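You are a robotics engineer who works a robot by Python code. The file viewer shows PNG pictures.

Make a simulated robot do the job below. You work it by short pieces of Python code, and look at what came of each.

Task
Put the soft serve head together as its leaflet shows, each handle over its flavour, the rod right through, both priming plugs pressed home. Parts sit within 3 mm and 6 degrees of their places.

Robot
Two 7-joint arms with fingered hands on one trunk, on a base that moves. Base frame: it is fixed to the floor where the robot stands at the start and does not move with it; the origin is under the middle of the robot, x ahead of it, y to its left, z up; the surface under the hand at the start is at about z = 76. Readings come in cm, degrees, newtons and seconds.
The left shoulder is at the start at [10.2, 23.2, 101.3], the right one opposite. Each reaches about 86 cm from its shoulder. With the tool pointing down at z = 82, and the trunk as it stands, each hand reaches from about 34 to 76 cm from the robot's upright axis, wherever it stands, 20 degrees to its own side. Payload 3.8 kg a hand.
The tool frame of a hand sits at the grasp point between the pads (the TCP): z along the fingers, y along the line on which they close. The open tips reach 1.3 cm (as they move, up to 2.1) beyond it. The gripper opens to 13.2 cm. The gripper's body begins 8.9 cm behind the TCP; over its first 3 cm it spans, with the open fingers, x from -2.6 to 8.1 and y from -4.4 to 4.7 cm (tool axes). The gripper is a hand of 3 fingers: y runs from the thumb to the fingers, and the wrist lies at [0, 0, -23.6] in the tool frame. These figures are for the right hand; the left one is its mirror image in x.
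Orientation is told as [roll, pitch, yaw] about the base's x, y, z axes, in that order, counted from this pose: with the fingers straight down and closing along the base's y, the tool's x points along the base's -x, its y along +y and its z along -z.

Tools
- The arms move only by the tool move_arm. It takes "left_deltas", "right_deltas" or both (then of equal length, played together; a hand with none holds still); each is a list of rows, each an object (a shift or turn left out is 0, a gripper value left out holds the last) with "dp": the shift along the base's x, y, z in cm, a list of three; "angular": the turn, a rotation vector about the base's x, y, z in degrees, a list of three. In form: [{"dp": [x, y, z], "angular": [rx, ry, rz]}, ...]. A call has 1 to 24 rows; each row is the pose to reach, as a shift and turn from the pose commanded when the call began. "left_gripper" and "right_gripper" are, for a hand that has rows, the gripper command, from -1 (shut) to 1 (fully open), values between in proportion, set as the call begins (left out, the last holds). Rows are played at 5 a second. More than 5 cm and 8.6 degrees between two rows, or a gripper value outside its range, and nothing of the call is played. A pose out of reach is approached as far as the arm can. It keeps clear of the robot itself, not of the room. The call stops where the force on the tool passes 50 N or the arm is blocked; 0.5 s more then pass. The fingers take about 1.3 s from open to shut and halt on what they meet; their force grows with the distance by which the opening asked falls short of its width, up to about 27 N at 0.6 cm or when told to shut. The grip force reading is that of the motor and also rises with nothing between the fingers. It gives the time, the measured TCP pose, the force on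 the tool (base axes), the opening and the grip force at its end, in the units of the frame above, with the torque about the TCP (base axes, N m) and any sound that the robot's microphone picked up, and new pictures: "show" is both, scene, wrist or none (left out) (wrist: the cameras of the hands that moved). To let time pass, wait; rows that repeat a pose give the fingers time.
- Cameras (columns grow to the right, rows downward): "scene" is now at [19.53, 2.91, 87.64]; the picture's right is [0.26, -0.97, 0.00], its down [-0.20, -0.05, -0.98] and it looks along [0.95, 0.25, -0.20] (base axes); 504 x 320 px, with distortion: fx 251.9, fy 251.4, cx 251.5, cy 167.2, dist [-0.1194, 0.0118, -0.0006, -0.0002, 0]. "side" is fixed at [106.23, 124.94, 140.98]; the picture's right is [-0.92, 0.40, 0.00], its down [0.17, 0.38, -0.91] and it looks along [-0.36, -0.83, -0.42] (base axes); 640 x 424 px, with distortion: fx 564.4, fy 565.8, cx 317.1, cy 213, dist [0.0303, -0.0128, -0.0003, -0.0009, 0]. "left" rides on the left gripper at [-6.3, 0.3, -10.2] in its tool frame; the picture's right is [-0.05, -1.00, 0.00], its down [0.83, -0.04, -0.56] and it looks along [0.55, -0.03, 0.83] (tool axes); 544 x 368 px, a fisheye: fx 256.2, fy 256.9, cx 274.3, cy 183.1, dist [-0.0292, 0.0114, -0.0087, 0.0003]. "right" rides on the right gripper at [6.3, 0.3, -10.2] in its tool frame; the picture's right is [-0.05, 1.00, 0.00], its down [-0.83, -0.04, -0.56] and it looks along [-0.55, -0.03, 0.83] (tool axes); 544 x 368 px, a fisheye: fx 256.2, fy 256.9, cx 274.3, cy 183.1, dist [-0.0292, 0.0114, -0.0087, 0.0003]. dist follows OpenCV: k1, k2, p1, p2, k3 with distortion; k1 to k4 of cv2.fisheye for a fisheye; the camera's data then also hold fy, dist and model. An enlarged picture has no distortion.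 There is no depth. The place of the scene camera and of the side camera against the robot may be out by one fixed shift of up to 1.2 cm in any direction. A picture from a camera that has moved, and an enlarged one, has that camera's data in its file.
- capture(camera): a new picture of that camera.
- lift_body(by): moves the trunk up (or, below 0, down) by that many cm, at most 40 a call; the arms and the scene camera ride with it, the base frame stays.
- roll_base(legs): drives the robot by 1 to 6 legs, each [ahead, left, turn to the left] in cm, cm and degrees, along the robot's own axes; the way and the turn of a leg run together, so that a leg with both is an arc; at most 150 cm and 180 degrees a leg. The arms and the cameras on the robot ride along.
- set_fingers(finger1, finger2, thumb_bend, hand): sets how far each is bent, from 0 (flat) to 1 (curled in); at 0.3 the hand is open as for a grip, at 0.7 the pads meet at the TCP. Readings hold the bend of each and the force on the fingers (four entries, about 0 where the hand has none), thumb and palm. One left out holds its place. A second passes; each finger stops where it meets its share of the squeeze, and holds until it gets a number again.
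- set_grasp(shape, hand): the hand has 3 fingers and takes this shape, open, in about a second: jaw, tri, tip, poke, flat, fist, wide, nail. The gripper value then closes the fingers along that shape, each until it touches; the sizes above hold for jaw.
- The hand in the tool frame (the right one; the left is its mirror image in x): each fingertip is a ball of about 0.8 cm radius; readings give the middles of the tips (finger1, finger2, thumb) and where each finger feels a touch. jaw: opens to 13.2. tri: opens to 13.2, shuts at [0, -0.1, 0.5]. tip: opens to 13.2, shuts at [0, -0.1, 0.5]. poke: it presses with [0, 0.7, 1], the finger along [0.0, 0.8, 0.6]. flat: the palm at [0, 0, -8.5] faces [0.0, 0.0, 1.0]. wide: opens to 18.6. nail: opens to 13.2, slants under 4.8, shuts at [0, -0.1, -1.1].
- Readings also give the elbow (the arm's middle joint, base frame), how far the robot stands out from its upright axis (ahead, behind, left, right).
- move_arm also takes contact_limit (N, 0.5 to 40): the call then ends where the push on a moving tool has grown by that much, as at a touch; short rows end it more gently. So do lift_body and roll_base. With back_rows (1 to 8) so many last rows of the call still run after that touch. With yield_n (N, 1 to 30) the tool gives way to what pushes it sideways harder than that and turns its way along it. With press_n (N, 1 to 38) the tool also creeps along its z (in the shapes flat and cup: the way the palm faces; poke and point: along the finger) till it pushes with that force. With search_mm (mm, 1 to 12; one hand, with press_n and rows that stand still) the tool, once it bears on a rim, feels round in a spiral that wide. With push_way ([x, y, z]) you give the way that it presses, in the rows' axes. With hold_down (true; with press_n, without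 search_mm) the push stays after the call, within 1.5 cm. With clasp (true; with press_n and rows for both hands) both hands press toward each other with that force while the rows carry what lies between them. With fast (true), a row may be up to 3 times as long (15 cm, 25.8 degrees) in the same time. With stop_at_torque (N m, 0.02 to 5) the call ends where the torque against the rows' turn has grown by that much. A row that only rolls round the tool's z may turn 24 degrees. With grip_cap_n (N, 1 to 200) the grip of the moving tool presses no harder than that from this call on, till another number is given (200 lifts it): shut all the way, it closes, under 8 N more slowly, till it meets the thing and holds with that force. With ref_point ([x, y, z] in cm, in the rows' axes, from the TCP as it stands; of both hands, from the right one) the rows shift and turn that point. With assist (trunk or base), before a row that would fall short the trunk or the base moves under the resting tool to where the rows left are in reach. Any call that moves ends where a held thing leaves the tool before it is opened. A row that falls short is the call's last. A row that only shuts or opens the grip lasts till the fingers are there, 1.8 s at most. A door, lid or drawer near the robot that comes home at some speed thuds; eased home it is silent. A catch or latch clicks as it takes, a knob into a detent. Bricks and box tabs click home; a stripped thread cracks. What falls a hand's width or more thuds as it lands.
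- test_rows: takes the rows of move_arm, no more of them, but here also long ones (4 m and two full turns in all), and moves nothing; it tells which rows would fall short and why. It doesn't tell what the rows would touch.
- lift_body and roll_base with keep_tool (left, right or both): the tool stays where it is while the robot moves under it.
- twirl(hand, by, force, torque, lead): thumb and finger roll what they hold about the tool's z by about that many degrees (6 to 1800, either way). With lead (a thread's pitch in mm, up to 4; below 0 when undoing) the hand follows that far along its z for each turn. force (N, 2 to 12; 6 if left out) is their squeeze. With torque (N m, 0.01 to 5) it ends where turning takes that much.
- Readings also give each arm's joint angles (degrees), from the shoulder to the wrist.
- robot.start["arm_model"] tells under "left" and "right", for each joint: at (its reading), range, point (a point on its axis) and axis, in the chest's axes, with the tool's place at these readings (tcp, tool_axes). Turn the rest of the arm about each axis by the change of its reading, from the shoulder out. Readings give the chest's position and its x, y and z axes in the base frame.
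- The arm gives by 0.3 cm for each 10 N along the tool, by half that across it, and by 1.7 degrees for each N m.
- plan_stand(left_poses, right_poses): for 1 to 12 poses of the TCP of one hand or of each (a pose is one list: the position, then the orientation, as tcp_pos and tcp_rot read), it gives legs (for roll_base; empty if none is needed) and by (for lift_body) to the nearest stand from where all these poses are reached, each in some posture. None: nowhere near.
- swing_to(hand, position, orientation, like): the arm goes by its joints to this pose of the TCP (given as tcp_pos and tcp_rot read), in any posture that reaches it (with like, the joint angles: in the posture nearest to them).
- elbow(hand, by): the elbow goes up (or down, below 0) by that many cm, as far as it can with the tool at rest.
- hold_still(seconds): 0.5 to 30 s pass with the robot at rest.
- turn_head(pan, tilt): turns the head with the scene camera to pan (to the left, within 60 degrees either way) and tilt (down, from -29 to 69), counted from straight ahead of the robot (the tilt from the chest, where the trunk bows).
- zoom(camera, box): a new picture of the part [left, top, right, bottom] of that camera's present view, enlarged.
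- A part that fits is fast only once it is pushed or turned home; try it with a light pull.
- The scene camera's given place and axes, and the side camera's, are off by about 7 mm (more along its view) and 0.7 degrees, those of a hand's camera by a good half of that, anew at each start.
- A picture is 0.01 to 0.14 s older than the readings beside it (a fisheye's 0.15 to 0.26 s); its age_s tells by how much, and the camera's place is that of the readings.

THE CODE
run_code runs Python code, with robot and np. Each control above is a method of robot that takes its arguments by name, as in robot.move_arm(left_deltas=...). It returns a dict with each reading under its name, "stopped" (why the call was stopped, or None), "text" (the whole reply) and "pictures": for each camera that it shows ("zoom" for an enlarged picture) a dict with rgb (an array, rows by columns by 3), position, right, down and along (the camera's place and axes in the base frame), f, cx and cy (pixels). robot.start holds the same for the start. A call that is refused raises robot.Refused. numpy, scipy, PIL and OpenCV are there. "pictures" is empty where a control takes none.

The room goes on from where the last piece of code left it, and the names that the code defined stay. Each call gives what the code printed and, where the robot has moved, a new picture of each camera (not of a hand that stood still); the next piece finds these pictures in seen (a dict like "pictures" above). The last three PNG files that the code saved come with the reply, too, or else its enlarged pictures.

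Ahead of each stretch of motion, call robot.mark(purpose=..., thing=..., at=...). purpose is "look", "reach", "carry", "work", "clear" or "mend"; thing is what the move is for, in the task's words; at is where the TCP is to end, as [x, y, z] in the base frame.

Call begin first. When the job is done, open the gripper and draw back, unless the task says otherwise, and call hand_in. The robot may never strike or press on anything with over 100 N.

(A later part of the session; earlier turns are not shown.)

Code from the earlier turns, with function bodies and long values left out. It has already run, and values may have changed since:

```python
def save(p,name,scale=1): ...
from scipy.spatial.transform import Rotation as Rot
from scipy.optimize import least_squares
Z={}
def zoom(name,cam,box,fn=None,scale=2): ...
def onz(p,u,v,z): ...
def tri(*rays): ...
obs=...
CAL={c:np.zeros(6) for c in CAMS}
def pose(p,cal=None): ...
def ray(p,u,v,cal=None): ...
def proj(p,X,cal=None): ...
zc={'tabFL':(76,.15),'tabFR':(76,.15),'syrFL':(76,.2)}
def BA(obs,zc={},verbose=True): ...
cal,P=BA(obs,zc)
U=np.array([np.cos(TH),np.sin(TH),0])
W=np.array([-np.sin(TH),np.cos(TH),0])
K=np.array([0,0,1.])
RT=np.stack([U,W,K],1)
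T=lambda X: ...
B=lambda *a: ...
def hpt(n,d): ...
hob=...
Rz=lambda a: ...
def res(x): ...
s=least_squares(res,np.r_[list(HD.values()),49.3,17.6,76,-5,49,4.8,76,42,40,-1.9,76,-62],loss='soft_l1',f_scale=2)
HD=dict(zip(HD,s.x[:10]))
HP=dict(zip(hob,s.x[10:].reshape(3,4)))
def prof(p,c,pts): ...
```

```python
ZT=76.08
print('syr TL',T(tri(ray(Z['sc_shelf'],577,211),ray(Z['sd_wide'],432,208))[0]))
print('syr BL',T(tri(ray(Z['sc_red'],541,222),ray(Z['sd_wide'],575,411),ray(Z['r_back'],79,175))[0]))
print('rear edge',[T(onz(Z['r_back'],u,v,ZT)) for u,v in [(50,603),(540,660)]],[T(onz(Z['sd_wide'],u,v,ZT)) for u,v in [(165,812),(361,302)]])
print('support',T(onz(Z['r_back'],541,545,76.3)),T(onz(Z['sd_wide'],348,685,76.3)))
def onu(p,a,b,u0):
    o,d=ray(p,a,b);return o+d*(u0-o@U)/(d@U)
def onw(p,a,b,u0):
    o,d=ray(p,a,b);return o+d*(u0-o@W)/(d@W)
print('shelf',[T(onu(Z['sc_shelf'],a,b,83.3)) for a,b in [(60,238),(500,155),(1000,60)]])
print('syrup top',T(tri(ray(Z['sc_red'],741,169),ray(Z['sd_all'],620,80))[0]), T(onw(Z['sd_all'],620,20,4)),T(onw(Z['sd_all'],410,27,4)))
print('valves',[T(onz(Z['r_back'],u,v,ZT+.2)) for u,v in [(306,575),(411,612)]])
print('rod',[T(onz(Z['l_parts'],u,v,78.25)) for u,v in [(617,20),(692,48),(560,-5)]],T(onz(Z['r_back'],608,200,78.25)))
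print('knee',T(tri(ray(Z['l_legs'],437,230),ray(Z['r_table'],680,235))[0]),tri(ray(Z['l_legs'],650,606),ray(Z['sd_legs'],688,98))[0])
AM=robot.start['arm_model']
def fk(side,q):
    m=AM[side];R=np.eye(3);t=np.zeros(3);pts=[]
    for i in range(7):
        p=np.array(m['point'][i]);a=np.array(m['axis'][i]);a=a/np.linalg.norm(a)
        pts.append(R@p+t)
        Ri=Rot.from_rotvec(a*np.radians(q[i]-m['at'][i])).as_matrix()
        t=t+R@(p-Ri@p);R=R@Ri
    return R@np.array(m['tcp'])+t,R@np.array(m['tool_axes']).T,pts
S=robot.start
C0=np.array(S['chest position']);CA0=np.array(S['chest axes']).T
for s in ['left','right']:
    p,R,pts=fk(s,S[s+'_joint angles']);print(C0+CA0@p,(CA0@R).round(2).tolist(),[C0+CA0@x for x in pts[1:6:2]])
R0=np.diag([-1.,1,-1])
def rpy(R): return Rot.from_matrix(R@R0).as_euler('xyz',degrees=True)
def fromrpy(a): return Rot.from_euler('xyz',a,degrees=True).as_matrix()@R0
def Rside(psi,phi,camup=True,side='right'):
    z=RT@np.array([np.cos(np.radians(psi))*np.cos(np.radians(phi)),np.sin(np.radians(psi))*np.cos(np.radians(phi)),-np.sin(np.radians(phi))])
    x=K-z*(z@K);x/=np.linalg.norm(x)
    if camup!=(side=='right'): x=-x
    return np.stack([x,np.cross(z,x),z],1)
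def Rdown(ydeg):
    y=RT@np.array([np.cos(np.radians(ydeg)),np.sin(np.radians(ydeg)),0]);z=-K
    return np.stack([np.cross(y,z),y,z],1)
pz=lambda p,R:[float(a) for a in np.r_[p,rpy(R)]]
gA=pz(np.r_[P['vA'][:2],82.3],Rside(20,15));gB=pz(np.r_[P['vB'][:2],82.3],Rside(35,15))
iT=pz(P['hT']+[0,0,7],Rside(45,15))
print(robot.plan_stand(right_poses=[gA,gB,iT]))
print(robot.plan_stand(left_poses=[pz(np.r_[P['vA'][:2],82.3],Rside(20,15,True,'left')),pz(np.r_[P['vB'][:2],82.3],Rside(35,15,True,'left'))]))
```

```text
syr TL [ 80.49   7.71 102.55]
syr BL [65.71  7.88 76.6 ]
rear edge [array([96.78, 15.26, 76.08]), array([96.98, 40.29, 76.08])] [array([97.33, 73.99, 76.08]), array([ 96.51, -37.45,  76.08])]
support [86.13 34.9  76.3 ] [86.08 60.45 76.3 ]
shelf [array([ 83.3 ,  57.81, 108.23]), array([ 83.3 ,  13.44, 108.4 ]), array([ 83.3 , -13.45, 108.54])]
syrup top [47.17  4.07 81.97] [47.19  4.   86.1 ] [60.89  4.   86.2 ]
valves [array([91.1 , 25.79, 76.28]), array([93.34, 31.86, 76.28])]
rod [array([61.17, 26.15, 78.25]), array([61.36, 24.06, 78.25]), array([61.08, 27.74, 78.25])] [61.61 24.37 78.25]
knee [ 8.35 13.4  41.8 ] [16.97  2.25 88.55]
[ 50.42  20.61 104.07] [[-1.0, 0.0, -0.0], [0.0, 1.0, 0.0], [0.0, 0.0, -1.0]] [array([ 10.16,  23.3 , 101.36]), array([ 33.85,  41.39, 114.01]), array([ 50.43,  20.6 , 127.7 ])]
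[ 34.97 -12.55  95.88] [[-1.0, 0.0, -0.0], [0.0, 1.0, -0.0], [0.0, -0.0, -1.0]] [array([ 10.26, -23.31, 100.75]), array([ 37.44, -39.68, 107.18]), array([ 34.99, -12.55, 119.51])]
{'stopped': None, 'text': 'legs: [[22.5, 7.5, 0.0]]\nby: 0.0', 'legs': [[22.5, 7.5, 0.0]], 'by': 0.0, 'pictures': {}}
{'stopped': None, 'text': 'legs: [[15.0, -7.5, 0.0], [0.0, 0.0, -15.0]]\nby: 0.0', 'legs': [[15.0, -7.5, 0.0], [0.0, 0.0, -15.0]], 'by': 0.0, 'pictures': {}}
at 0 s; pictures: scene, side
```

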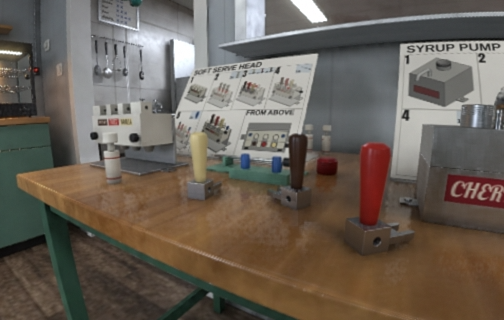

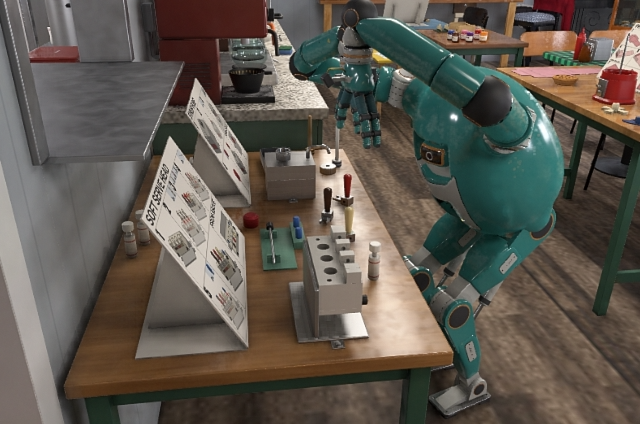

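```python
def chest_for(bx,by,hd,dz=0):
    b0=np.array([-0.46,-0.34,0]);R=Rz(hd+0.1)
    return np.array([bx,by,0])+R@(C0-b0)+[0,0,dz],R@CA0
def ik(side,p,R,ch,q0,elz=None,wq=0.002):
    C,CA=ch;pc=CA.T@(p-C);Rc=CA.T@R;rg=np.array(AM[side]['range'])
    def res(q):
        a,b,pts=fk(side,q)
        r=list(a-pc)+list(20*Rot.from_matrix(b@Rc.T).as_rotvec())+list(wq*(q-q0))
        if elz is not None: r.append(0.1*((C+CA@pts[3])[2]-elz))
        return np.array(r)
    s=least_squares(res,np.clip(q0,rg[:,0]+.01,rg[:,1]-.01),bounds=(rg[:,0],rg[:,1]),max_nfev=60)
    a,b,pts=fk(side,s.x)
    return s.x,float(np.linalg.norm(s.fun[:6])),[T(C+CA@x) for x in pts[1:6:2]]
qR=np.array(S['right_joint angles']);qL=np.array(S['left_joint angles'])
def best(side,p,R,ch,elz=None):
    out=[]
    for q0 in [[90,50,-40,70,-60,70,-30],[90,50,-40,70,120,-70,10],[90,50,-40,70,-60,70,120],[90,50,-40,70,-60,70,-140],[90,50,-40,70,120,-70,140],[90,50,-40,70,120,-70,-120]]:
        q,e,pts=ik(side,p,R,ch,np.array(q0,float),elz)
        if e<0.3 and not any(np.abs(q-o[0]).max()<25 for o in out): out.append((q,e,pts))
    return out
HY={k:v[3]+15.8 for k,v in HP.items()};print(HY)
tests=[('A','right',np.r_[P['vA'][:2],82.3],Rside(15,15)),('B','right',np.r_[P['vB'][:2],82.3],Rside(32,15)),('insT','right',P['hT']+[0,0,7],Rside(50,15)),
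('v1','left',np.r_[P['v1top'][:2],84],Rdown(90)),('v1ins','left',P['hC']+[0,0,9],Rdown(90)),
('red','right',np.r_[HP['red'][:2],84],Rdown(HY['red'])),('brn','right',np.r_[HP['brn'][:2],84],Rdown(HY['brn'])),('yel','right',np.r_[HP['yel'][:2],84],Rdown(HY['yel'])),('slotC','right',B(49,63,95.5),Rdown(0)),
('Lyel','left',np.r_[HP['yel'][:2],84],Rdown(HY['yel'])),('LslotV','left',B(49,53.7,95.5),Rdown(0)),('rod','right',B(61.3,25,78.6),Rdown(0)),('rodin','right',B(49,30,89),Rdown(0))]
for st in [(19,25,0)]:
    ch=chest_for(*st);print(st,T([st[0],st[1],0]))
    for n,s,p,R in tests:
        o=best(s,p,R,ch)
        print(n,'NONE' if not o else '')
        for q,e,pts in o: print('    ',q.round(0),round(e,2),pts[1].round(0),pts[2].round(0))
```

```text
{'yel': np.float64(10.379700083531137), 'brn': np.float64(67.091285029509), 'red': np.float64(-46.55793549355613)}
(19, 25, 0) [11.48 29.23  0.  ]
A 
     [ 62.  11.  16. 100.   1. -53.  91.] 0.01 [45. 13. 72.] [69. 20. 88.]
     [ 64.  50. -24. 100.   2. -52. 145.] 0.0 [52. -3. 82.] [69. 20. 88.]
     [  95.   71.  -75.  101.   -0.  -52. -172.] 0.0 [56. -6. 97.] [69. 20. 88.]
B 
     [  71.   52.  -28.   88. -158.   33.  -52.] 0.0 [54. -2. 84.] [74. 20. 88.]
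     [ 66.  20.  10.  88.  26. -48.  78.] 0.0 [49. 10. 75.] [74. 20. 88.]
     [ 81.  62. -49.  88.  13. -28. 154.] 0.0 [56. -4. 90.] [74. 20. 88.]
     [  66.   27.    3.   87. -153.   45.  -92.] 0.0 [50.  7. 76.] [74. 20. 88.]
     [ 70.  49. -25.  88.  24. -34. 123.] 0.0 [53. -1. 83.] [74. 20. 88.]
     [ 116.   68. -105.   89.  164.   29.   35.] 0.02 [ 58.  -1. 103.] [74. 20. 88.]
insT 
     [ 123.   30.  -77.  129. -164.   90.    3.] 0.01 [ 59.  20. 102.] [ 38.  41. 101.]
     [ 73.  -6. -39. 127. -14. -92. 114.] 0.0 [42. 26. 75.] [ 38.  41. 101.]
     [108.  25. -65. 128.  10. -94. 166.] 0.0 [58. 20. 94.] [ 38.  41. 101.]
v1 
     [111.  57. -54. 139. -77. 101.   2.] 0.0 [ 39.  77. 101.] [ 41.  48. 108.]
     [ 154.   65. -103.  140.  111.  -67.  172.] 0.01 [ 34.  75. 118.] [ 41.  48. 108.]
v1ins 
     [118.  72. -49. 104. -73. 115. -40.] 0.0 [ 33.  81. 107.] [ 52.  63. 120.]
     [ 124.   74.  -56.  104.  109. -111.  138.] 0.0 [ 32.  82. 109.] [ 52.  63. 120.]
     [ -5. 147.  52.  95. 133. -85. 118.] 0.01 [ 25.  75. 121.] [ 52.  63. 120.]
red NONE
brn NONE
yel 
     [111.  49. -52. 142. -76. 104. -57.] 0.0 [ 60.   8. 100.] [ 43.  30. 108.]
     [119.  55. -61. 142. 105. -95. 121.] 0.0 [ 60.   6. 104.] [ 43.  30. 108.]
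slotC 
     [145.   3. -64.  45. -82. 105. -87.] 0.0 [ 47.  34. 111.] [ 49.  63. 119.]
     [ 147.    3.  -68.   45.  102. -103.   92.] 0.0 [ 47.  34. 112.] [ 49.  63. 119.]
     [ 138.   -3.  -44.   45.   76. -115.   92.] 0.0 [ 47.  36. 107.] [ 49.  63. 119.]
Lyel 
     [124.  24. -64. 117. -83.  99. -65.] 0.0 [ 47.  59. 102.] [ 43.  30. 108.]
     [129.  26. -70. 117. 100. -93. 114.] 0.0 [ 47.  60. 106.] [ 43.  30. 108.]
LslotV 
     [ 118.   61.  -45.  115.  -70.  115. -109.] 0.0 [ 38.  78. 106.] [ 49.  54. 119.]
     [ 124.   65.  -53.  115.  112. -109.   69.] 0.0 [ 36.  78. 108.] [ 49.  54. 119.]
rod 
     [ 97.  69. -54. 119. -90.  98. -93.] 0.0 [57. -4. 98.] [ 61.  25. 102.]
     [ 97.  69. -53. 119.  90. -98.  87.] 0.0 [57. -4. 98.] [ 61.  25. 102.]
rodin 
     [112.  56. -46. 130. -72. 109. -61.] 0.0 [ 60.   4. 102.] [ 49.  30. 113.]
     [122.  62. -58. 131. 111. -99. 115.] 0.0 [ 59.   2. 107.] [ 49.  30. 113.]
at 0 s; pictures: none, as the robot has not moved
```

```python
zoom('l_floor','left',[0,120,300,368],'a.png')
zoom('sc_vAB','scene',[295,118,345,158],'b.png')
zoom('sc_lugs','scene',[90,98,150,125],'c.png')
for st in [(7,38,0),(8,38,0),(6,36,5)]:
    b=B(st[0],st[1],0);ch=chest_for(b[0],b[1],st[2]-15.9);print(st,b)
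    for n,s,p,R in tests[:2]+[('insV','right',P['hV']+[0,0,7],Rside(75,15)),('insC','right',P['hC']+[0,0,7],Rside(75,15))]+tests[3:6]:
        q0=np.array([110,60,-90,70,150,20,20.]) if n in 'AB' else np.array(S[s+'_joint angles'])
        q,e,pts=ik(s,p,R,ch,q0,100 if n in 'AB' else None);print('  ',n,q.round(0),round(e,2),pts[1].round(0),pts[2].round(0))
```

```text
(7, 38, 0) [17.08 34.66  0.  ]
   A [ 131.   46. -131.   73.  164.   31.   61.] 0.48 [ 49.   7. 106.] [69. 19. 88.]
   B [ 118.   44. -106.   55.  111.    9.   90.] 0.02 [ 49.   7. 100.] [74. 20. 88.]
   insV [ 74.  15. -22. 125.  51. -72.  91.] 0.0 [40. 15. 77.] [ 47.  32. 101.]
   insC [ 80.   4. -29. 112.  40. -68.  92.] 0.0 [41. 22. 78.] [ 47.  41. 101.]
   v1 [125.  63. -70. 139. -75.  88.  14.] 0.0 [ 45.  78. 108.] [ 41.  48. 108.]
   v1ins [131.  86. -67. 112. -65. 105. -30.] 0.0 [ 36.  86. 111.] [ 52.  63. 120.]
   red [ 47. 137. -12. 144. 123. -59.  94.] 0.04 [ 19.  -9. 121.] [ 39.   9. 108.]
(8, 38, 0) [18.04 34.39  0.  ]
   A [ 131.   47. -131.   76.  164.   33.   60.] 0.56 [ 50.   7. 107.] [69. 19. 88.]
   B [ 117.   46. -103.   60.  125.    9.   72.] 0.01 [ 50.   6. 100.] [74. 20. 88.]
   insV [ 73.  14. -22. 127.  50. -73.  92.] 0.0 [41. 15. 76.] [ 47.  32. 101.]
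   insC [ 79.   3. -29. 114.  39. -69.  93.] 0.0 [41. 22. 78.] [ 47.  41. 101.]
   v1 [126.  63. -70. 141. -74.  88.  16.] 0.0 [ 46.  77. 108.] [ 41.  48. 108.]
   v1ins [131.  87. -67. 114. -64. 105. -28.] 0.0 [ 37.  87. 111.] [ 52.  63. 120.]
   red [ 44. 147. -13. 144. 131. -52.  85.] 0.59 [ 20.  -5. 125.] [ 40.   9. 108.]
(6, 36, 5) [15.58 33.01  0.  ]
   A [ 133.   49. -136.   75.  164.   34.   65.] 0.68 [ 50.   7. 107.] [69. 19. 88.]
   B [ 115.   50. -103.   59.  129.   10.   69.] 0.01 [ 50.   6. 100.] [74. 20. 88.]
   insV [ 73.  16. -19. 125.  48. -73.  92.] 0.0 [41. 15. 76.] [ 47.  32. 101.]
   insC [ 79.   6. -27. 112.  38. -68.  93.] 0.0 [41. 22. 78.] [ 47.  41. 101.]
   v1 [125.  61. -70. 134. -76.  89.   7.] 0.0 [ 41.  78. 107.] [ 41.  48. 108.]
   v1ins [131.  79. -67. 105. -68. 106. -35.] 0.0 [ 34.  85. 111.] [ 52.  63. 120.]
   red [ 46. 147. -17. 144. 131. -53.  88.] 0.81 [ 21.  -6. 125.] [ 40.   9. 108.]
at 0 s; pictures: a.png, b.png, c.png
```

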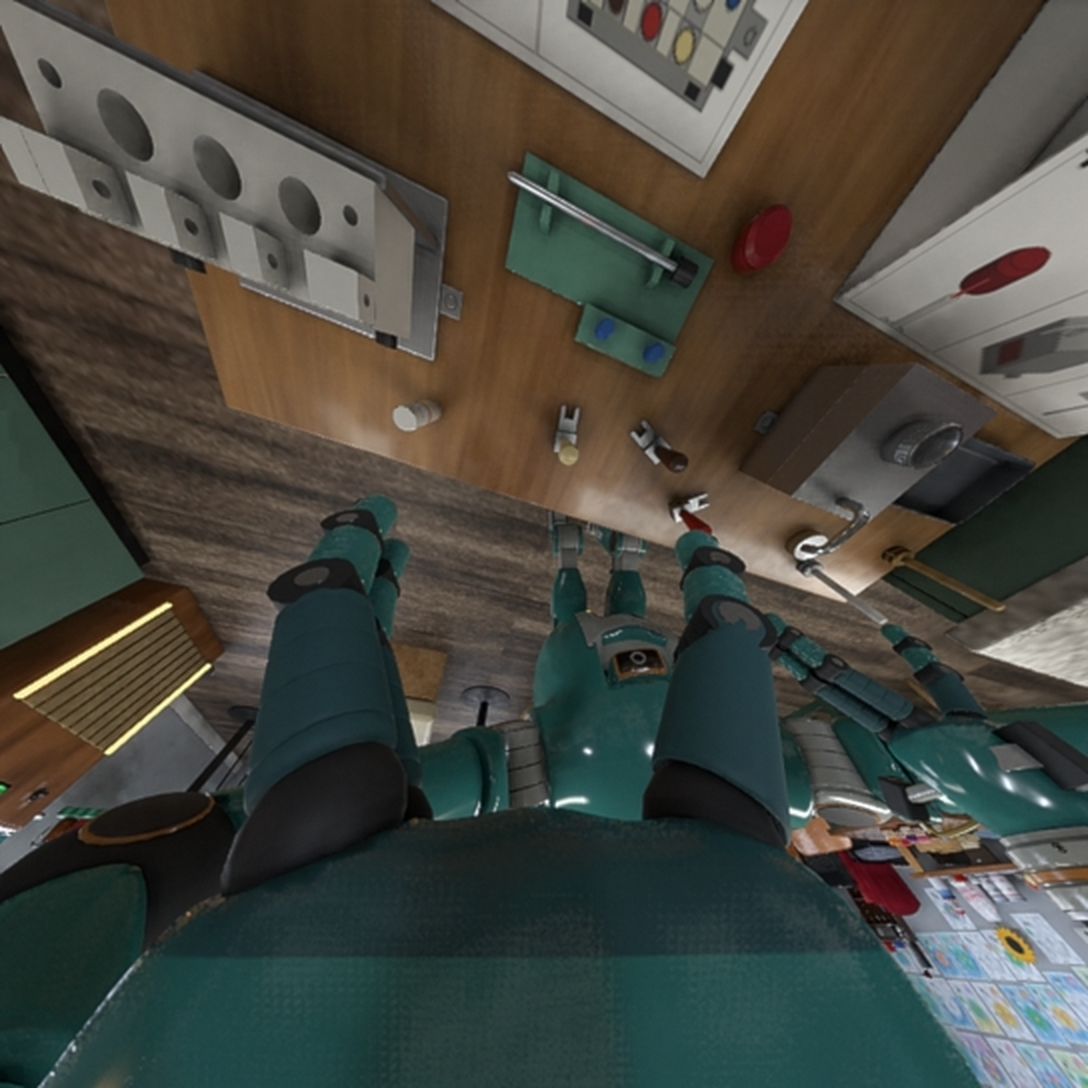

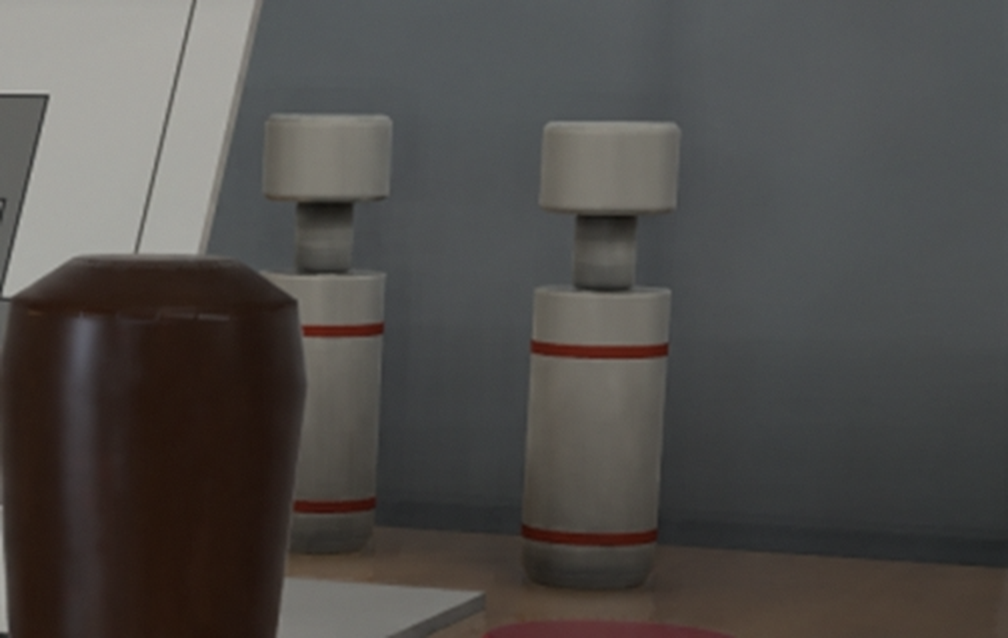

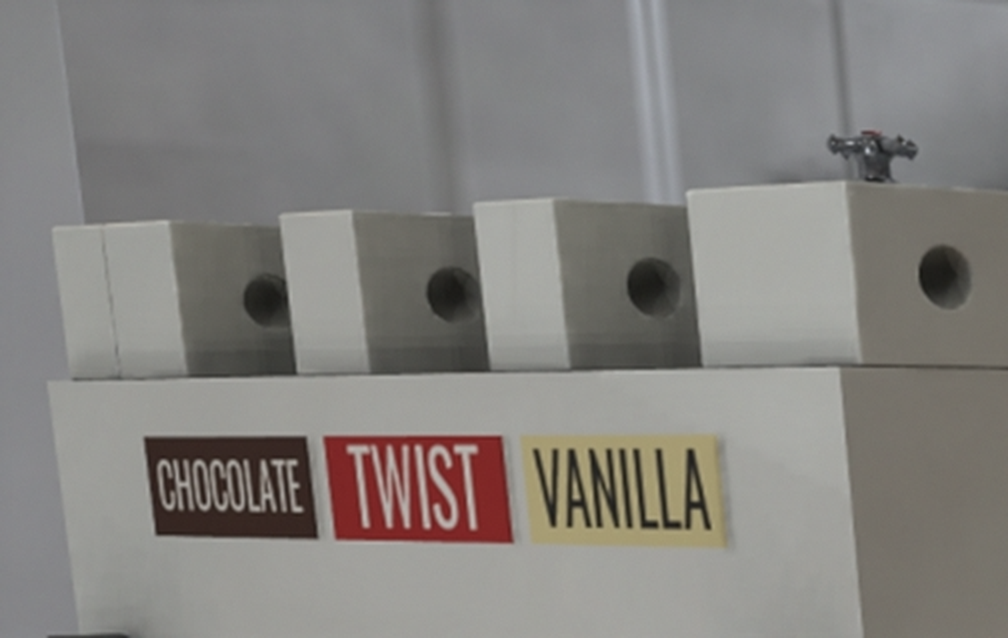

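```python
cur=dict(robot.start)
def tcp(side,r=None):
    r=r or cur;return np.array(r[side+'_tcp_pos'],float),fromrpy(r[side+'_tcp_rot'])
def rel(p0,R0_,p,R):
    return {'dp':[float(a) for a in p-p0],'angular':[float(a) for a in Rot.from_matrix(R@R0_.T).as_rotvec(degrees=True)]}
def virt(st):
    # maps poses for a planned stand to the present one
    b=B(st[0],st[1],0);Rv=Rz(cur['robot x, y, heading'][2]-(st[2]-15.9));b0=np.r_[cur['robot x, y, heading'][:2],0]
    return lambda p,R:(b0+Rv@(p-b),Rv@R)
vt=virt((7,38,0))
p0,Rr=tcp('right')
def Rroll(R,a): return R@Rz(a)
path=[(B(50,28,96),Rroll(Rside(15,70),-120)),(B(60,22,93),Rroll(Rside(15,45),-60)),(B(72,21,88),Rside(15,20)),(B(91.2,25.8,82.3),Rside(15,15)),(B(70,22,90),Rside(25,15)),(B(55,40,98),Rside(60,15)),(B(52.4,58.4,95),Rside(80,15))]
for sg in (1,-1):
    path[0]=(B(50,28,96),Rroll(Rside(15,70),sg*120));path[1]=(B(60,22,93),Rroll(Rside(15,45),sg*60))
    r=robot.test_rows(right_deltas=[rel(p0,Rr,*vt(p,R)) for p,R in path]);print({k:v for k,v in r.items()})
```

```text
{'stopped': None, 'text': 'every row is in reach\nright fingertips at the last pose, as now bent (base frame): [[52.4, 19.7, 96.1], [52.3, 19.1, 93.8], [37.6, 21.9, 94.9]]', 'every row is in reach': '', 'right fingertips at the last pose, as now bent (base frame)': [[52.4, 19.7, 96.1], [52.3, 19.1, 93.8], [37.6, 21.9, 94.9]], 'pictures': {}}
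{'stopped': None, 'text': 'every row is in reach\nright fingertips at the last pose, as now bent (base frame): [[52.4, 19.7, 96.1], [52.3, 19.1, 93.8], [37.6, 21.9, 94.9]]', 'every row is in reach': '', 'right fingertips at the last pose, as now bent (base frame)': [[52.4, 19.7, 96.1], [52.3, 19.1, 93.8], [37.6, 21.9, 94.9]], 'pictures': {}}
at 0 s; pictures: scene, side
```

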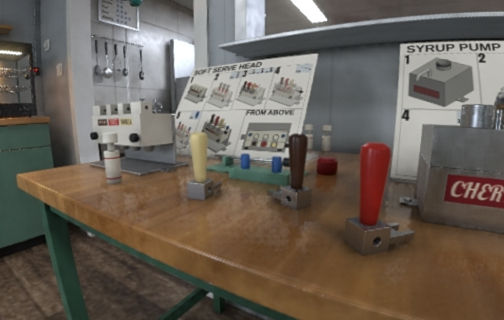

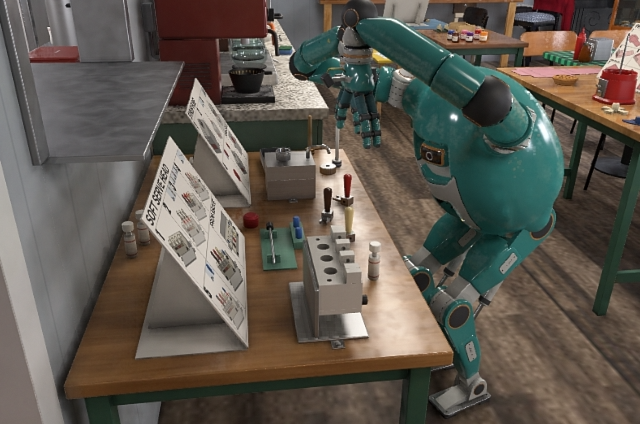

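```python
KEYS=['t','stopped']
def upd(r,sides=('left','right'),q=True):
    cur.update({k:v for k,v in r.items() if k not in('pictures','text')})
    if q:
        print('t',r.get('t'),'stopped',r.get('stopped'))
        for s in sides:
            print(s,'T',T(cur[s+'_tcp_pos']),'rot',cur[s+'_tcp_rot'],'F',T(cur[s+'_wrist_force']),'tq',T(cur[s+'_torque']),'w',cur[s+'_grip_width'],'gf',cur[s+'_gripper_force'],'\n   q',cur[s+'_joint angles'],'elbow',T(cur[s+'_elbow']))
    return r
def leg_to(x,y,hd):
    x0,y0,h0=cur['robot x, y, heading'];d=(Rz(-h0)@[x-x0,y-y0,0])[:2];th=np.radians(hd-h0)
    V=np.eye(2) if abs(th)<1e-4 else np.array([[np.sin(th),-(1-np.cos(th))],[1-np.cos(th),np.sin(th)]])/th
    a=np.linalg.solve(V,d);return [float(a[0]),float(a[1]),float(hd-h0)]
b=B(6.5,38,0);leg=leg_to(b[0],b[1],-15.9);print(leg)
robot.mark(purpose='reach',thing='valves of the soft serve head',at=[float(a) for a in B(57.4,59,104)])
r=upd(robot.roll_base(legs=[leg]));print(r['text'])
```

```text
[12.043380715536516, 37.28500385084589, -15.8]
t 3.9 stopped None
left T [ 57.18  58.92 104.03] rot [-0.1, 0.1, -16.0] F [ 0.5   0.45 -0.6 ] tq [0.02 0.01 0.  ] w 13.18 gf 0.0 
   q [139.1, 70.4, -66.6, 89.6, -67.2, 115.2, -32.7] elbow [ 40.79  79.73 114.25]
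right T [41.54 25.79 95.83] rot [0.1, 0.1, -16.1] F [-0.56 -0.58  0.3 ] tq [ 0.01 -0.01 -0.01] w 13.23 gf 0.0 
   q [121.1, 62.6, -42.4, 127.4, 120.1, -111.6, 10.7] elbow [ 44.18  -1.29 107.02]
t: 3.9
left_tcp_pos: [71.06, 41.13, 104.03]
left_tcp_rot: [-0.1, 0.1, -16.0]
left_wrist_force: [0.6, 0.3, -0.6]
left_torque: [0.02, 0.0, 0.0]
left_grip_width: 13.18
left_gripper_force: 0.0
left_shape: jaw
left_bend: [0.3, 0.3, 0.3]
left_finger forces: [0.1, 0.0, 0.0, 0.1, 0.0, 0.0]
left_fingertips: [[-1.17, 7.4, 0.56], [1.24, 7.41, 0.5], [-0.01, -7.53, 0.41]]
left_joint angles: [139.1, 70.4, -66.6, 89.6, -67.2, 115.2, -32.7]
left_elbow: [60.96, 65.61, 114.25]
right_tcp_pos: [46.99, 13.51, 95.83]
right_tcp_rot: [0.1, 0.1, -16.1]
right_wrist_force: [-0.7, -0.4, 0.3]
right_torque: [0.01, -0.01, -0.01]
right_grip_width: 13.23
right_gripper_force: 0.0
right_shape: jaw
right_bend: [0.3, 0.3, 0.3]
right_finger forces: [0.0, 0.1, 0.0, 0.0, 0.1, 0.1]
right_fingertips: [[1.22, 7.34, 0.53], [-1.24, 7.33, 0.42], [-0.02, -7.55, 0.33]]
right_joint angles: [121.1, 62.6, -42.4, 127.4, 120.1, -111.6, 10.7]
right_elbow: [42.16, -13.27, 107.02]
trunk travel left (down, up): [-30.0, 18.2]
robot x, y, heading: [17.09, 35.51, -16.1]
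stands out: [59.1, 28.9, 48.4, 47.2]
chest position: [22.22, 33.79, 100.17]
chest axes: [[0.8106, -0.2326, -0.5374], [0.2761, 0.9611, 0.0005], [0.5164, -0.1488, 0.8433]]
head pan, tilt: [14.9, 11.8]
at 4 s; pictures: scene, right, left, side
```

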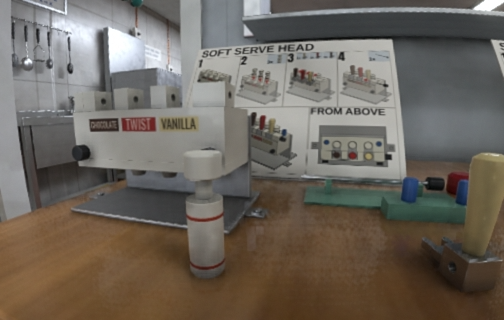

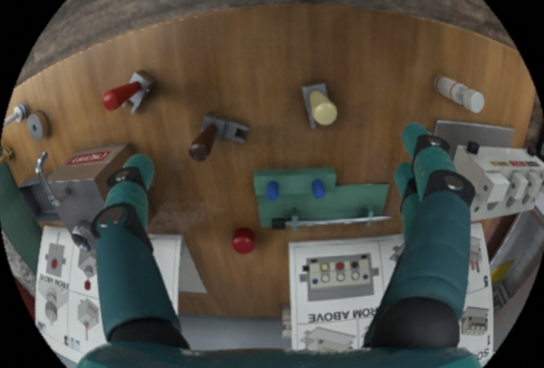

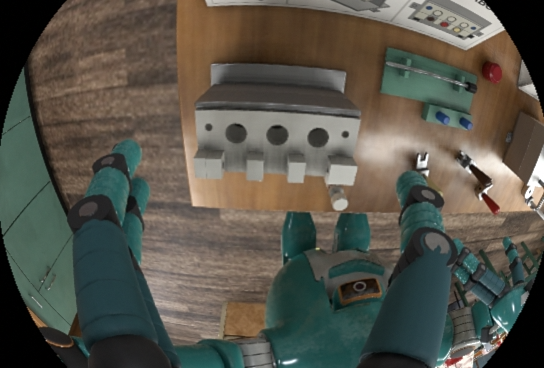

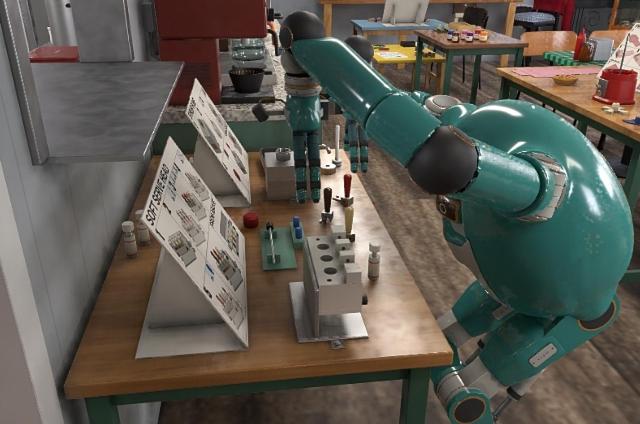

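```python
zoom('l2_head','left',[185,40,370,225],'a.png')
zoom('sc2_head','scene',[65,70,265,196],'b.png')
zoom('r2_parts','right',[180,70,400,270],'c.png')
```

```text
at 4 s; pictures: a.png, b.png, c.png
```

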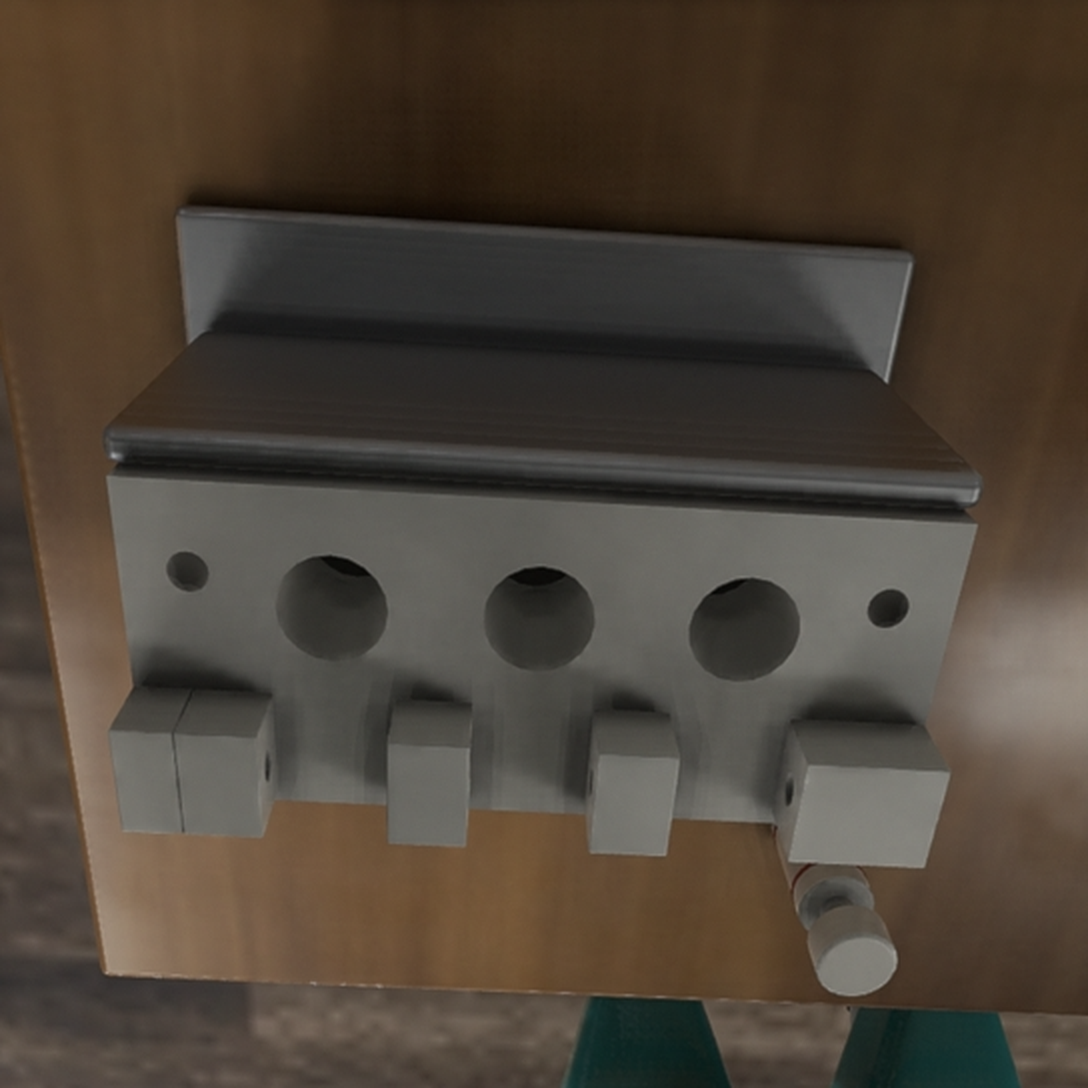

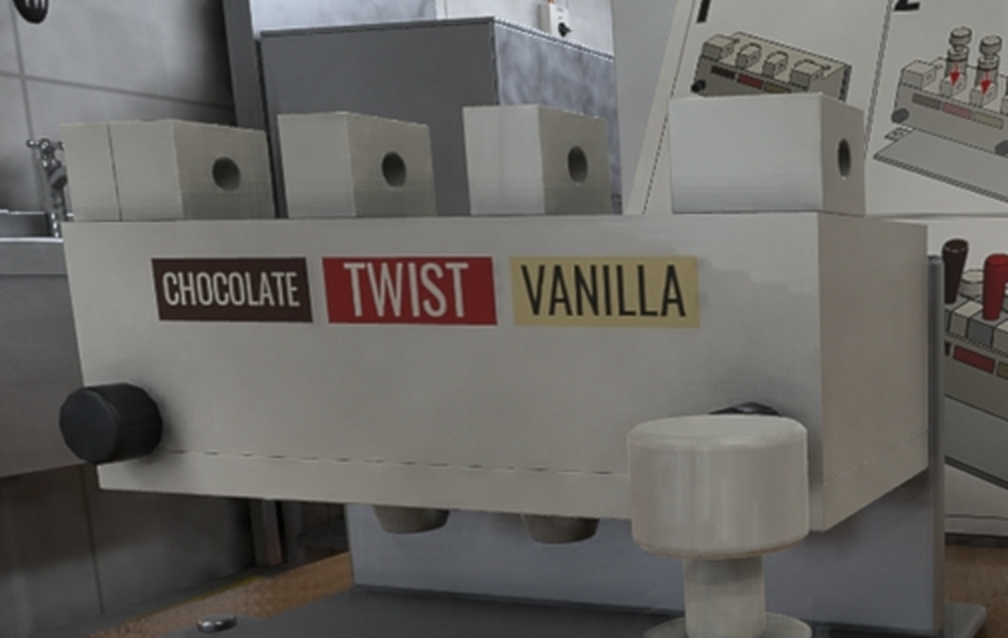

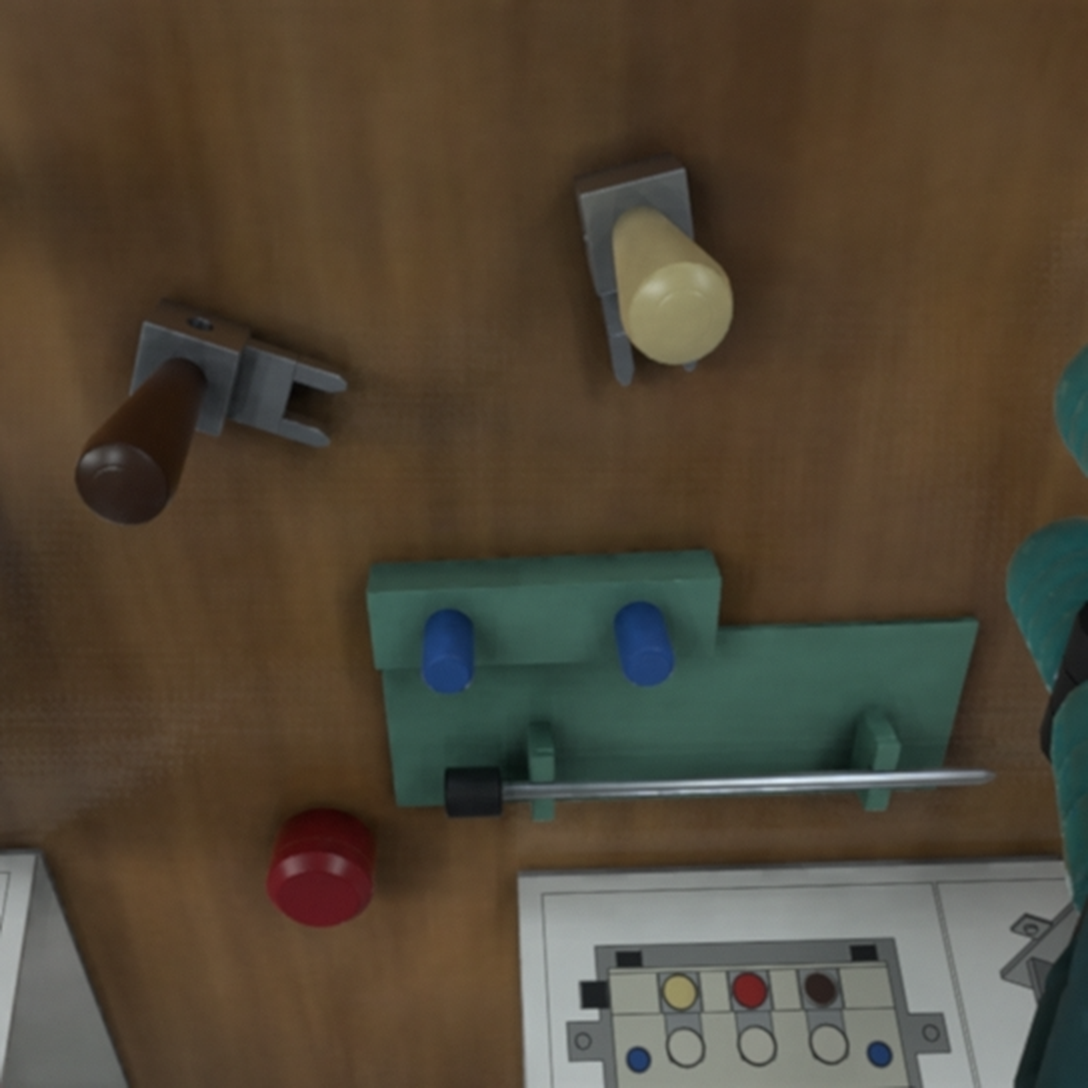

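```python
def add(k,*o): obs.setdefault(k,[]).extend(o)
add('hC',('l2_head',332,607));add('hT',('l2_head',539,618));add('hV',('l2_head',745,629));add('pL',('l2_head',187.5,571));add('pR',('l2_head',888,608))
add('cornerRR',('l2_head',977,523),('sc2_head',928,225));add('cornerRL',('l2_head',107,476),('sd_head',383,703))
add('v1top',('l2_head',855,966),('sc2_head',718,429))
add('lugTRF',('l2_head',925,867),('sc2_head',819,93));add('lugTRR',('l2_head',949,771),('sc2_head',863,110))
add('lug1TLF',('l2_head',789,862),('sc2_head',669,99),('l_head',674,654),('sd_head',648,168));add('lug1TLR',('l2_head',805,765),('l_head',664,545),('sd_head',519,176))
add('lug2TRR',('l2_head',679,759),('sc2_head',607,118));add('lug2TRF',('l2_head',667,855),('sc2_head',538,104),('l_head',573,614),('sd_head',676,236));add('lug2TLF',('l2_head',589,852),('sc2_head',463,107),('sd_head',692,276));add('lug2TLR',('l2_head',595,756),('l_head',479,463),('sd_head',555,283))
add('lug3TRR',('l2_head',471,747),('sc2_head',429,124));add('lug3TRF',('l2_head',466,846),('sc2_head',349,112),('l_head',389,538),('sd_head',722,351));add('lug3TLF',('l2_head',388,843),('sc2_head',277,115),('sd_head',738,393));add('lug3TLR',('l2_head',388,744),('l_head',274,372),('sd_head',597,401))
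add('lug4TRR',('l2_head',255,738),('sc2_head',266,131));add('lug4TRF',('l2_head',263,837),('sc2_head',170,120),('l_head',190,455),('sd_head',772,476));add('lug4TLF',('l2_head',122,831),('sc2_head',61,125),('sd_head',803,566));add('lug4TLR',('l2_head',109,731),('sd_head',660,574))
add('rodhole',('sc2_head',844,157),('sc_lugs',945,277));add('rh2',('sc2_head',577,164),('sc_lugs',654,287));add('rh3',('sc2_head',394,169));add('rh4',('sc2_head',227,174),('l_head',222,412))
add('plateRR',('l2_head',913,254));add('tabFL',('l2_head',104,973))
add('yel',('r2_parts',680,316));add('brn',('r2_parts',116,489));add('plL',('r2_parts',649,666));add('plR',('r2_parts',447,673));add('rodtip',('r2_parts',995,775));add('cap',('r2_parts',319,897))
add('blkFL',('r2_parts',720,576));add('blkFR',('r2_parts',367,591));add('blkRR',('r2_parts',375,668));add('matRR',('r2_parts',397,805))
add('y_rtl',('r2_parts',686,168),('l_yel',344,794),('sc_yelb',184,231));add('y_rtr',('r2_parts',578,195),('sc_yelb',491,261))
add('b_rtl',('r2_parts',144,321),('l_brn',457,826),('sc_mid',711,447));add('b_ftl',('r2_parts',242,350),('l_brn',329,681),('sc_mid',623,420));add('b_ftr',('r2_parts',219,434),('l_brn',518,502))
add('vA',('sc_vAB',611,124));add('vB',('sc_vAB',329,116))
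cal,P=BA(obs,zc);CAL.update(cal);print(CAL)
def show(keys=None):
    for k in keys or P: print(k,T(P[k]),[round(float(np.linalg.norm(proj(Z[n],P[k])[0]-[u,v])),1) for n,u,v in obs[k]])
show()
```

```text
{'scene': array([0.3 , 0.95, 0.17, 0.43, 0.21, 0.31]), 'side': array([ 1.05,  0.27,  0.34, -0.6 ,  0.25, -0.31]), 'left': array([ 0.11, -0.24,  0.38,  0.1 ,  0.08, -0.19]), 'right': array([ 0.32, -0.07, -0.18, -0.26, -0.6 , -0.05])}
v1top [40.62 47.96 84.48] [1.2, 2.4, 3.7, 2.1, 1.2, 0.3]
hC [52.49 62.72 87.68] [1.3, 2.3, 1.1]
hT [52.46 58.14 87.67] [1.1, 1.5, 0.8]
hV [52.44 53.55 87.66] [0.7, 1.0, 0.9]
pL [53.17 65.8  87.68] [0.4, 0.3, 0.5]
pR [53.1  50.46 87.66] [0.2, 0.3, 0.1]
rodhole [49.02 49.01 88.75] [0.5, 1.7, 0.4, 0.7]
rh2 [49.05 54.99 88.76] [0.5, 2.1, 0.4, 0.6]
rh3 [49.06 59.58 88.78] [0.4, 0.6, 0.6]
cornerRR [55.07 48.94 87.61] [0.4, 0.6, 0.7, 1.1, 0.5]
plateFR [46.   48.43 76.55] [2.5, 1.1]
plateRR [58.76 48.29 76.62] [0.9, 3.2, 1.3, 0.6]
yel [42.79 30.28 84.73] [4.2, 0.9, 1.1, 1.8]
brn [45.97 17.98 84.7 ] [3.7, 0.9, 1.1, 2.8]
red [39.07  9.1  84.75] [0.4, 1.8, 4.3]
vA [91.14 25.78 84.36] [0.8, 0.5, 1.9, 0.5]
vB [93.13 31.67 84.36] [1.0, 0.7, 0.9]
plL [54.84 30.68 80.35] [2.3, 1.3, 1.6, 0.6]
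plR [54.8  24.7  80.33] [2.7, 0.7, 1.5, 1.5]
rodtip [61.45 42.93 78.38] [2.2, 1.7, 3.4]
cap [65.76 19.18 79.01] [2.2, 1.7, 0.9, 0.4]
leafTR [ 82.64  26.49 102.48] [0.4, 0.9]
leafTL [ 82.81  68.39 102.64] [0.5, 0.5]
standRR [86.95 26.61 76.25] [0.3, 0.4]
standFR [67.59 26.55 76.52] [2.8, 1.4]
shelfL [ 83.14  57.7  108.38] [1.0, 1.5]
matRR [63.72 22.22 76.37] [2.6, 0.7, 1.5, 3.1]
blkFL [53.2  33.15 77.82] [4.8, 2.5, 5.0]
blkRR [56.22 22.23 77.82] [1.4, 0.3, 2.4]
blkRL [56.26 33.16 77.9 ] [1.0, 1.3]
blkFR [53.28 22.24 77.85] [0.9, 1.6, 2.4, 0.3]
screw [53.71  5.45 76.52] [0.7, 0.3, 0.7]
screwH [51.84 47.02 76.64] [1.5, 0.9]
tabFL [32.23 73.52 76.1 ] [0.2, 0.9, 0.6, 0.3]
tabFR [ 31.4  -37.5   75.95] [6.7, 0.9]
syrFL [47.25  4.15 76.09] [2.2, 2.0, 1.9]
lugTRF [47.73 49.02 89.81] [2.6, 1.1, 2.9, 2.0, 0.6]
lugTRR [50.24 48.98 89.79] [3.2, 2.1, 2.1, 1.6, 0.6]
lug2TRR [50.27 54.94 89.81] [1.3, 2.6, 1.4, 1.0]
lug3TRR [50.3  59.49 89.79] [1.2, 2.0, 0.6, 3.2]
lug4TRR [50.32 64.11 89.81] [1.0, 1.6, 2.0, 1.6]
cornerRL [55.13 67.28 87.62] [0.2, 0.1]
lug1TLF [47.75 52.14 89.83] [1.3, 1.4, 1.7, 0.6]
lug1TLR [50.26 52.14 89.78] [2.7, 1.1, 2.8]
lug2TRF [47.73 54.98 89.81] [2.0, 0.5, 0.7, 1.1]
lug2TLF [47.74 56.72 89.84] [0.6, 0.5, 0.9]
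lug2TLR [50.3  56.7  89.85] [4.9, 1.2, 3.8]
lug3TRF [47.8  59.58 89.85] [2.2, 2.6, 2.7, 4.2]
lug3TLF [47.76 61.3  89.85] [0.5, 1.2, 1.4]
lug3TLR [50.35 61.25 89.86] [1.8, 0.7, 1.2]
lug4TRF [47.8  64.21 89.84] [3.6, 0.9, 2.9, 4.1]
lug4TLF [47.81 67.29 89.83] [1.4, 0.6, 0.5]
lug4TLR [50.32 67.26 89.83] [0.0, 0.0]
rh4 [49.09 64.15 88.77] [0.1, 0.2]
y_rtl [41.23 31.29 78.27] [4.8, 1.3, 0.6]
y_rtr [41.74 28.82 78.26] [3.5, 0.7]
b_rtl [44.29 17.3  78.24] [0.6, 0.7, 0.8]
b_ftl [45.24 19.62 78.24] [5.4, 1.7, 1.1]
b_ftr [47.61 18.67 78.27] [1.7, 0.5]
at 4 s; pictures: none, as the robot has not moved
```

```python
from scipy.interpolate import PchipInterpolator, CubicSpline
from scipy.spatial.transform import RotationSpline, Slerp
ZT=76.1
def traj(side,wps,step=3.6,astep=7.5,ease=True,n=None,start=None):
    p0,Rs=start or tcp(side);ps=np.array([p0]+[w[0] for w in wps]);Rq=Rot.from_matrix(np.array([Rs]+[w[1] for w in wps]))
    seg=[max(np.linalg.norm(ps[i+1]-ps[i])/step,np.degrees((Rq[i+1]*Rq[i].inv()).magnitude())/astep,1e-3) for i in range(len(wps))]
    s=np.r_[0,np.cumsum(seg)]
    pt=PchipInterpolator(s,ps@RT);sl=Slerp(s,Rq)
    ss=np.linspace(0,s[-1],400);pp=pt(ss);rr=sl(ss)
    c=np.r_[0,np.cumsum(np.maximum(np.linalg.norm(np.diff(pp,axis=0),axis=1)/step,np.degrees((rr[1:]*rr[:-1].inv()).magnitude())/astep)+1e-9)]
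    N=n or max(1,int(np.ceil(c[-1]+(1.3 if ease and c[-1]>0.5 else 0))))
    w=np.ones(N)
    if ease and N>=3: w[0]=0.55;w[-1]=0.4;w[-2]=min(w[-2],0.8)
    f=np.cumsum(w)/w.sum();si=np.clip(np.interp(f*c[-1],c,ss),0,s[-1])
    return [(RT@pt(x),sl(x).as_matrix()) for x in si]
def rows(side,poses):
    p0,Rs=tcp(side);return [rel(p0,Rs,p,R) for p,R in poses]
G=lambda w:float(np.clip(w/13.2*2-1,-1,1))
def go(side,wps,grip=None,step=3.6,astep=7.5,test=True,ease=True,n=None,q=True,**kw):
    poses=traj(side,wps,step,astep,ease,n)
    if test:
        t=robot.test_rows(**{side+'_deltas':rows(side,poses)[:24]})
        if 'every row is in reach' not in t['text']: print(t['text']);raise Exception('short')
    k=int(np.ceil(len(poses)/24));m=int(np.ceil(len(poses)/k))
    for i in range(0,len(poses),m):
        a={side+'_deltas':rows(side,poses[i:i+m])}
        if grip is not None: a[side+'_gripper']=grip
        r=upd(robot.move_arm(**a,**kw),(side,),q)
        extra=[l for l in r['text'].split('\n') if not l.startswith(('left_','right_','t:','trunk travel','robot x','stands out','chest ','head pan'))]
        if extra: print(extra)
        if r['stopped']: break
    return r
def mark(purpose,thing,p): robot.mark(purpose=purpose,thing=thing,at=[round(float(a),1) for a in p])
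v1=T(P['v1top'])
g1=B(v1[0],v1[1]-0.15,84.1)
mark('reach','front valve',g1)
r=go('left',[(B(44,50.3,96),Rdown(90)),(g1+[0,0,4],Rdown(90))],grip=G(5.2))
print(cur['left_fingertips'],cur['chest position'])
zoom('l3','left',[190,60,370,260],'a.png')
```

```text
t 6.2 stopped None
left T [40.5  47.88 88.03] rot [-0.1, 0.1, -16.0] F [ 0.05 -0.19 -0.6 ] tq [-0.03  0.   -0.02] w 5.13 gf 0.1 
   q [137.5, 65.7, -76.1, 134.9, -66.1, 85.8, 9.2] elbow [ 42.61  77.68 112.73]
["left joints allow a turn about the tool's z of: [190.0, -170.0]"]
[[-1.23, 3.4, 0.46], [1.16, 3.43, 0.52], [0.07, -3.45, 0.41]] [22.39, 33.82, 100.04]
at 6 s; pictures: scene, left, side, a.png
```

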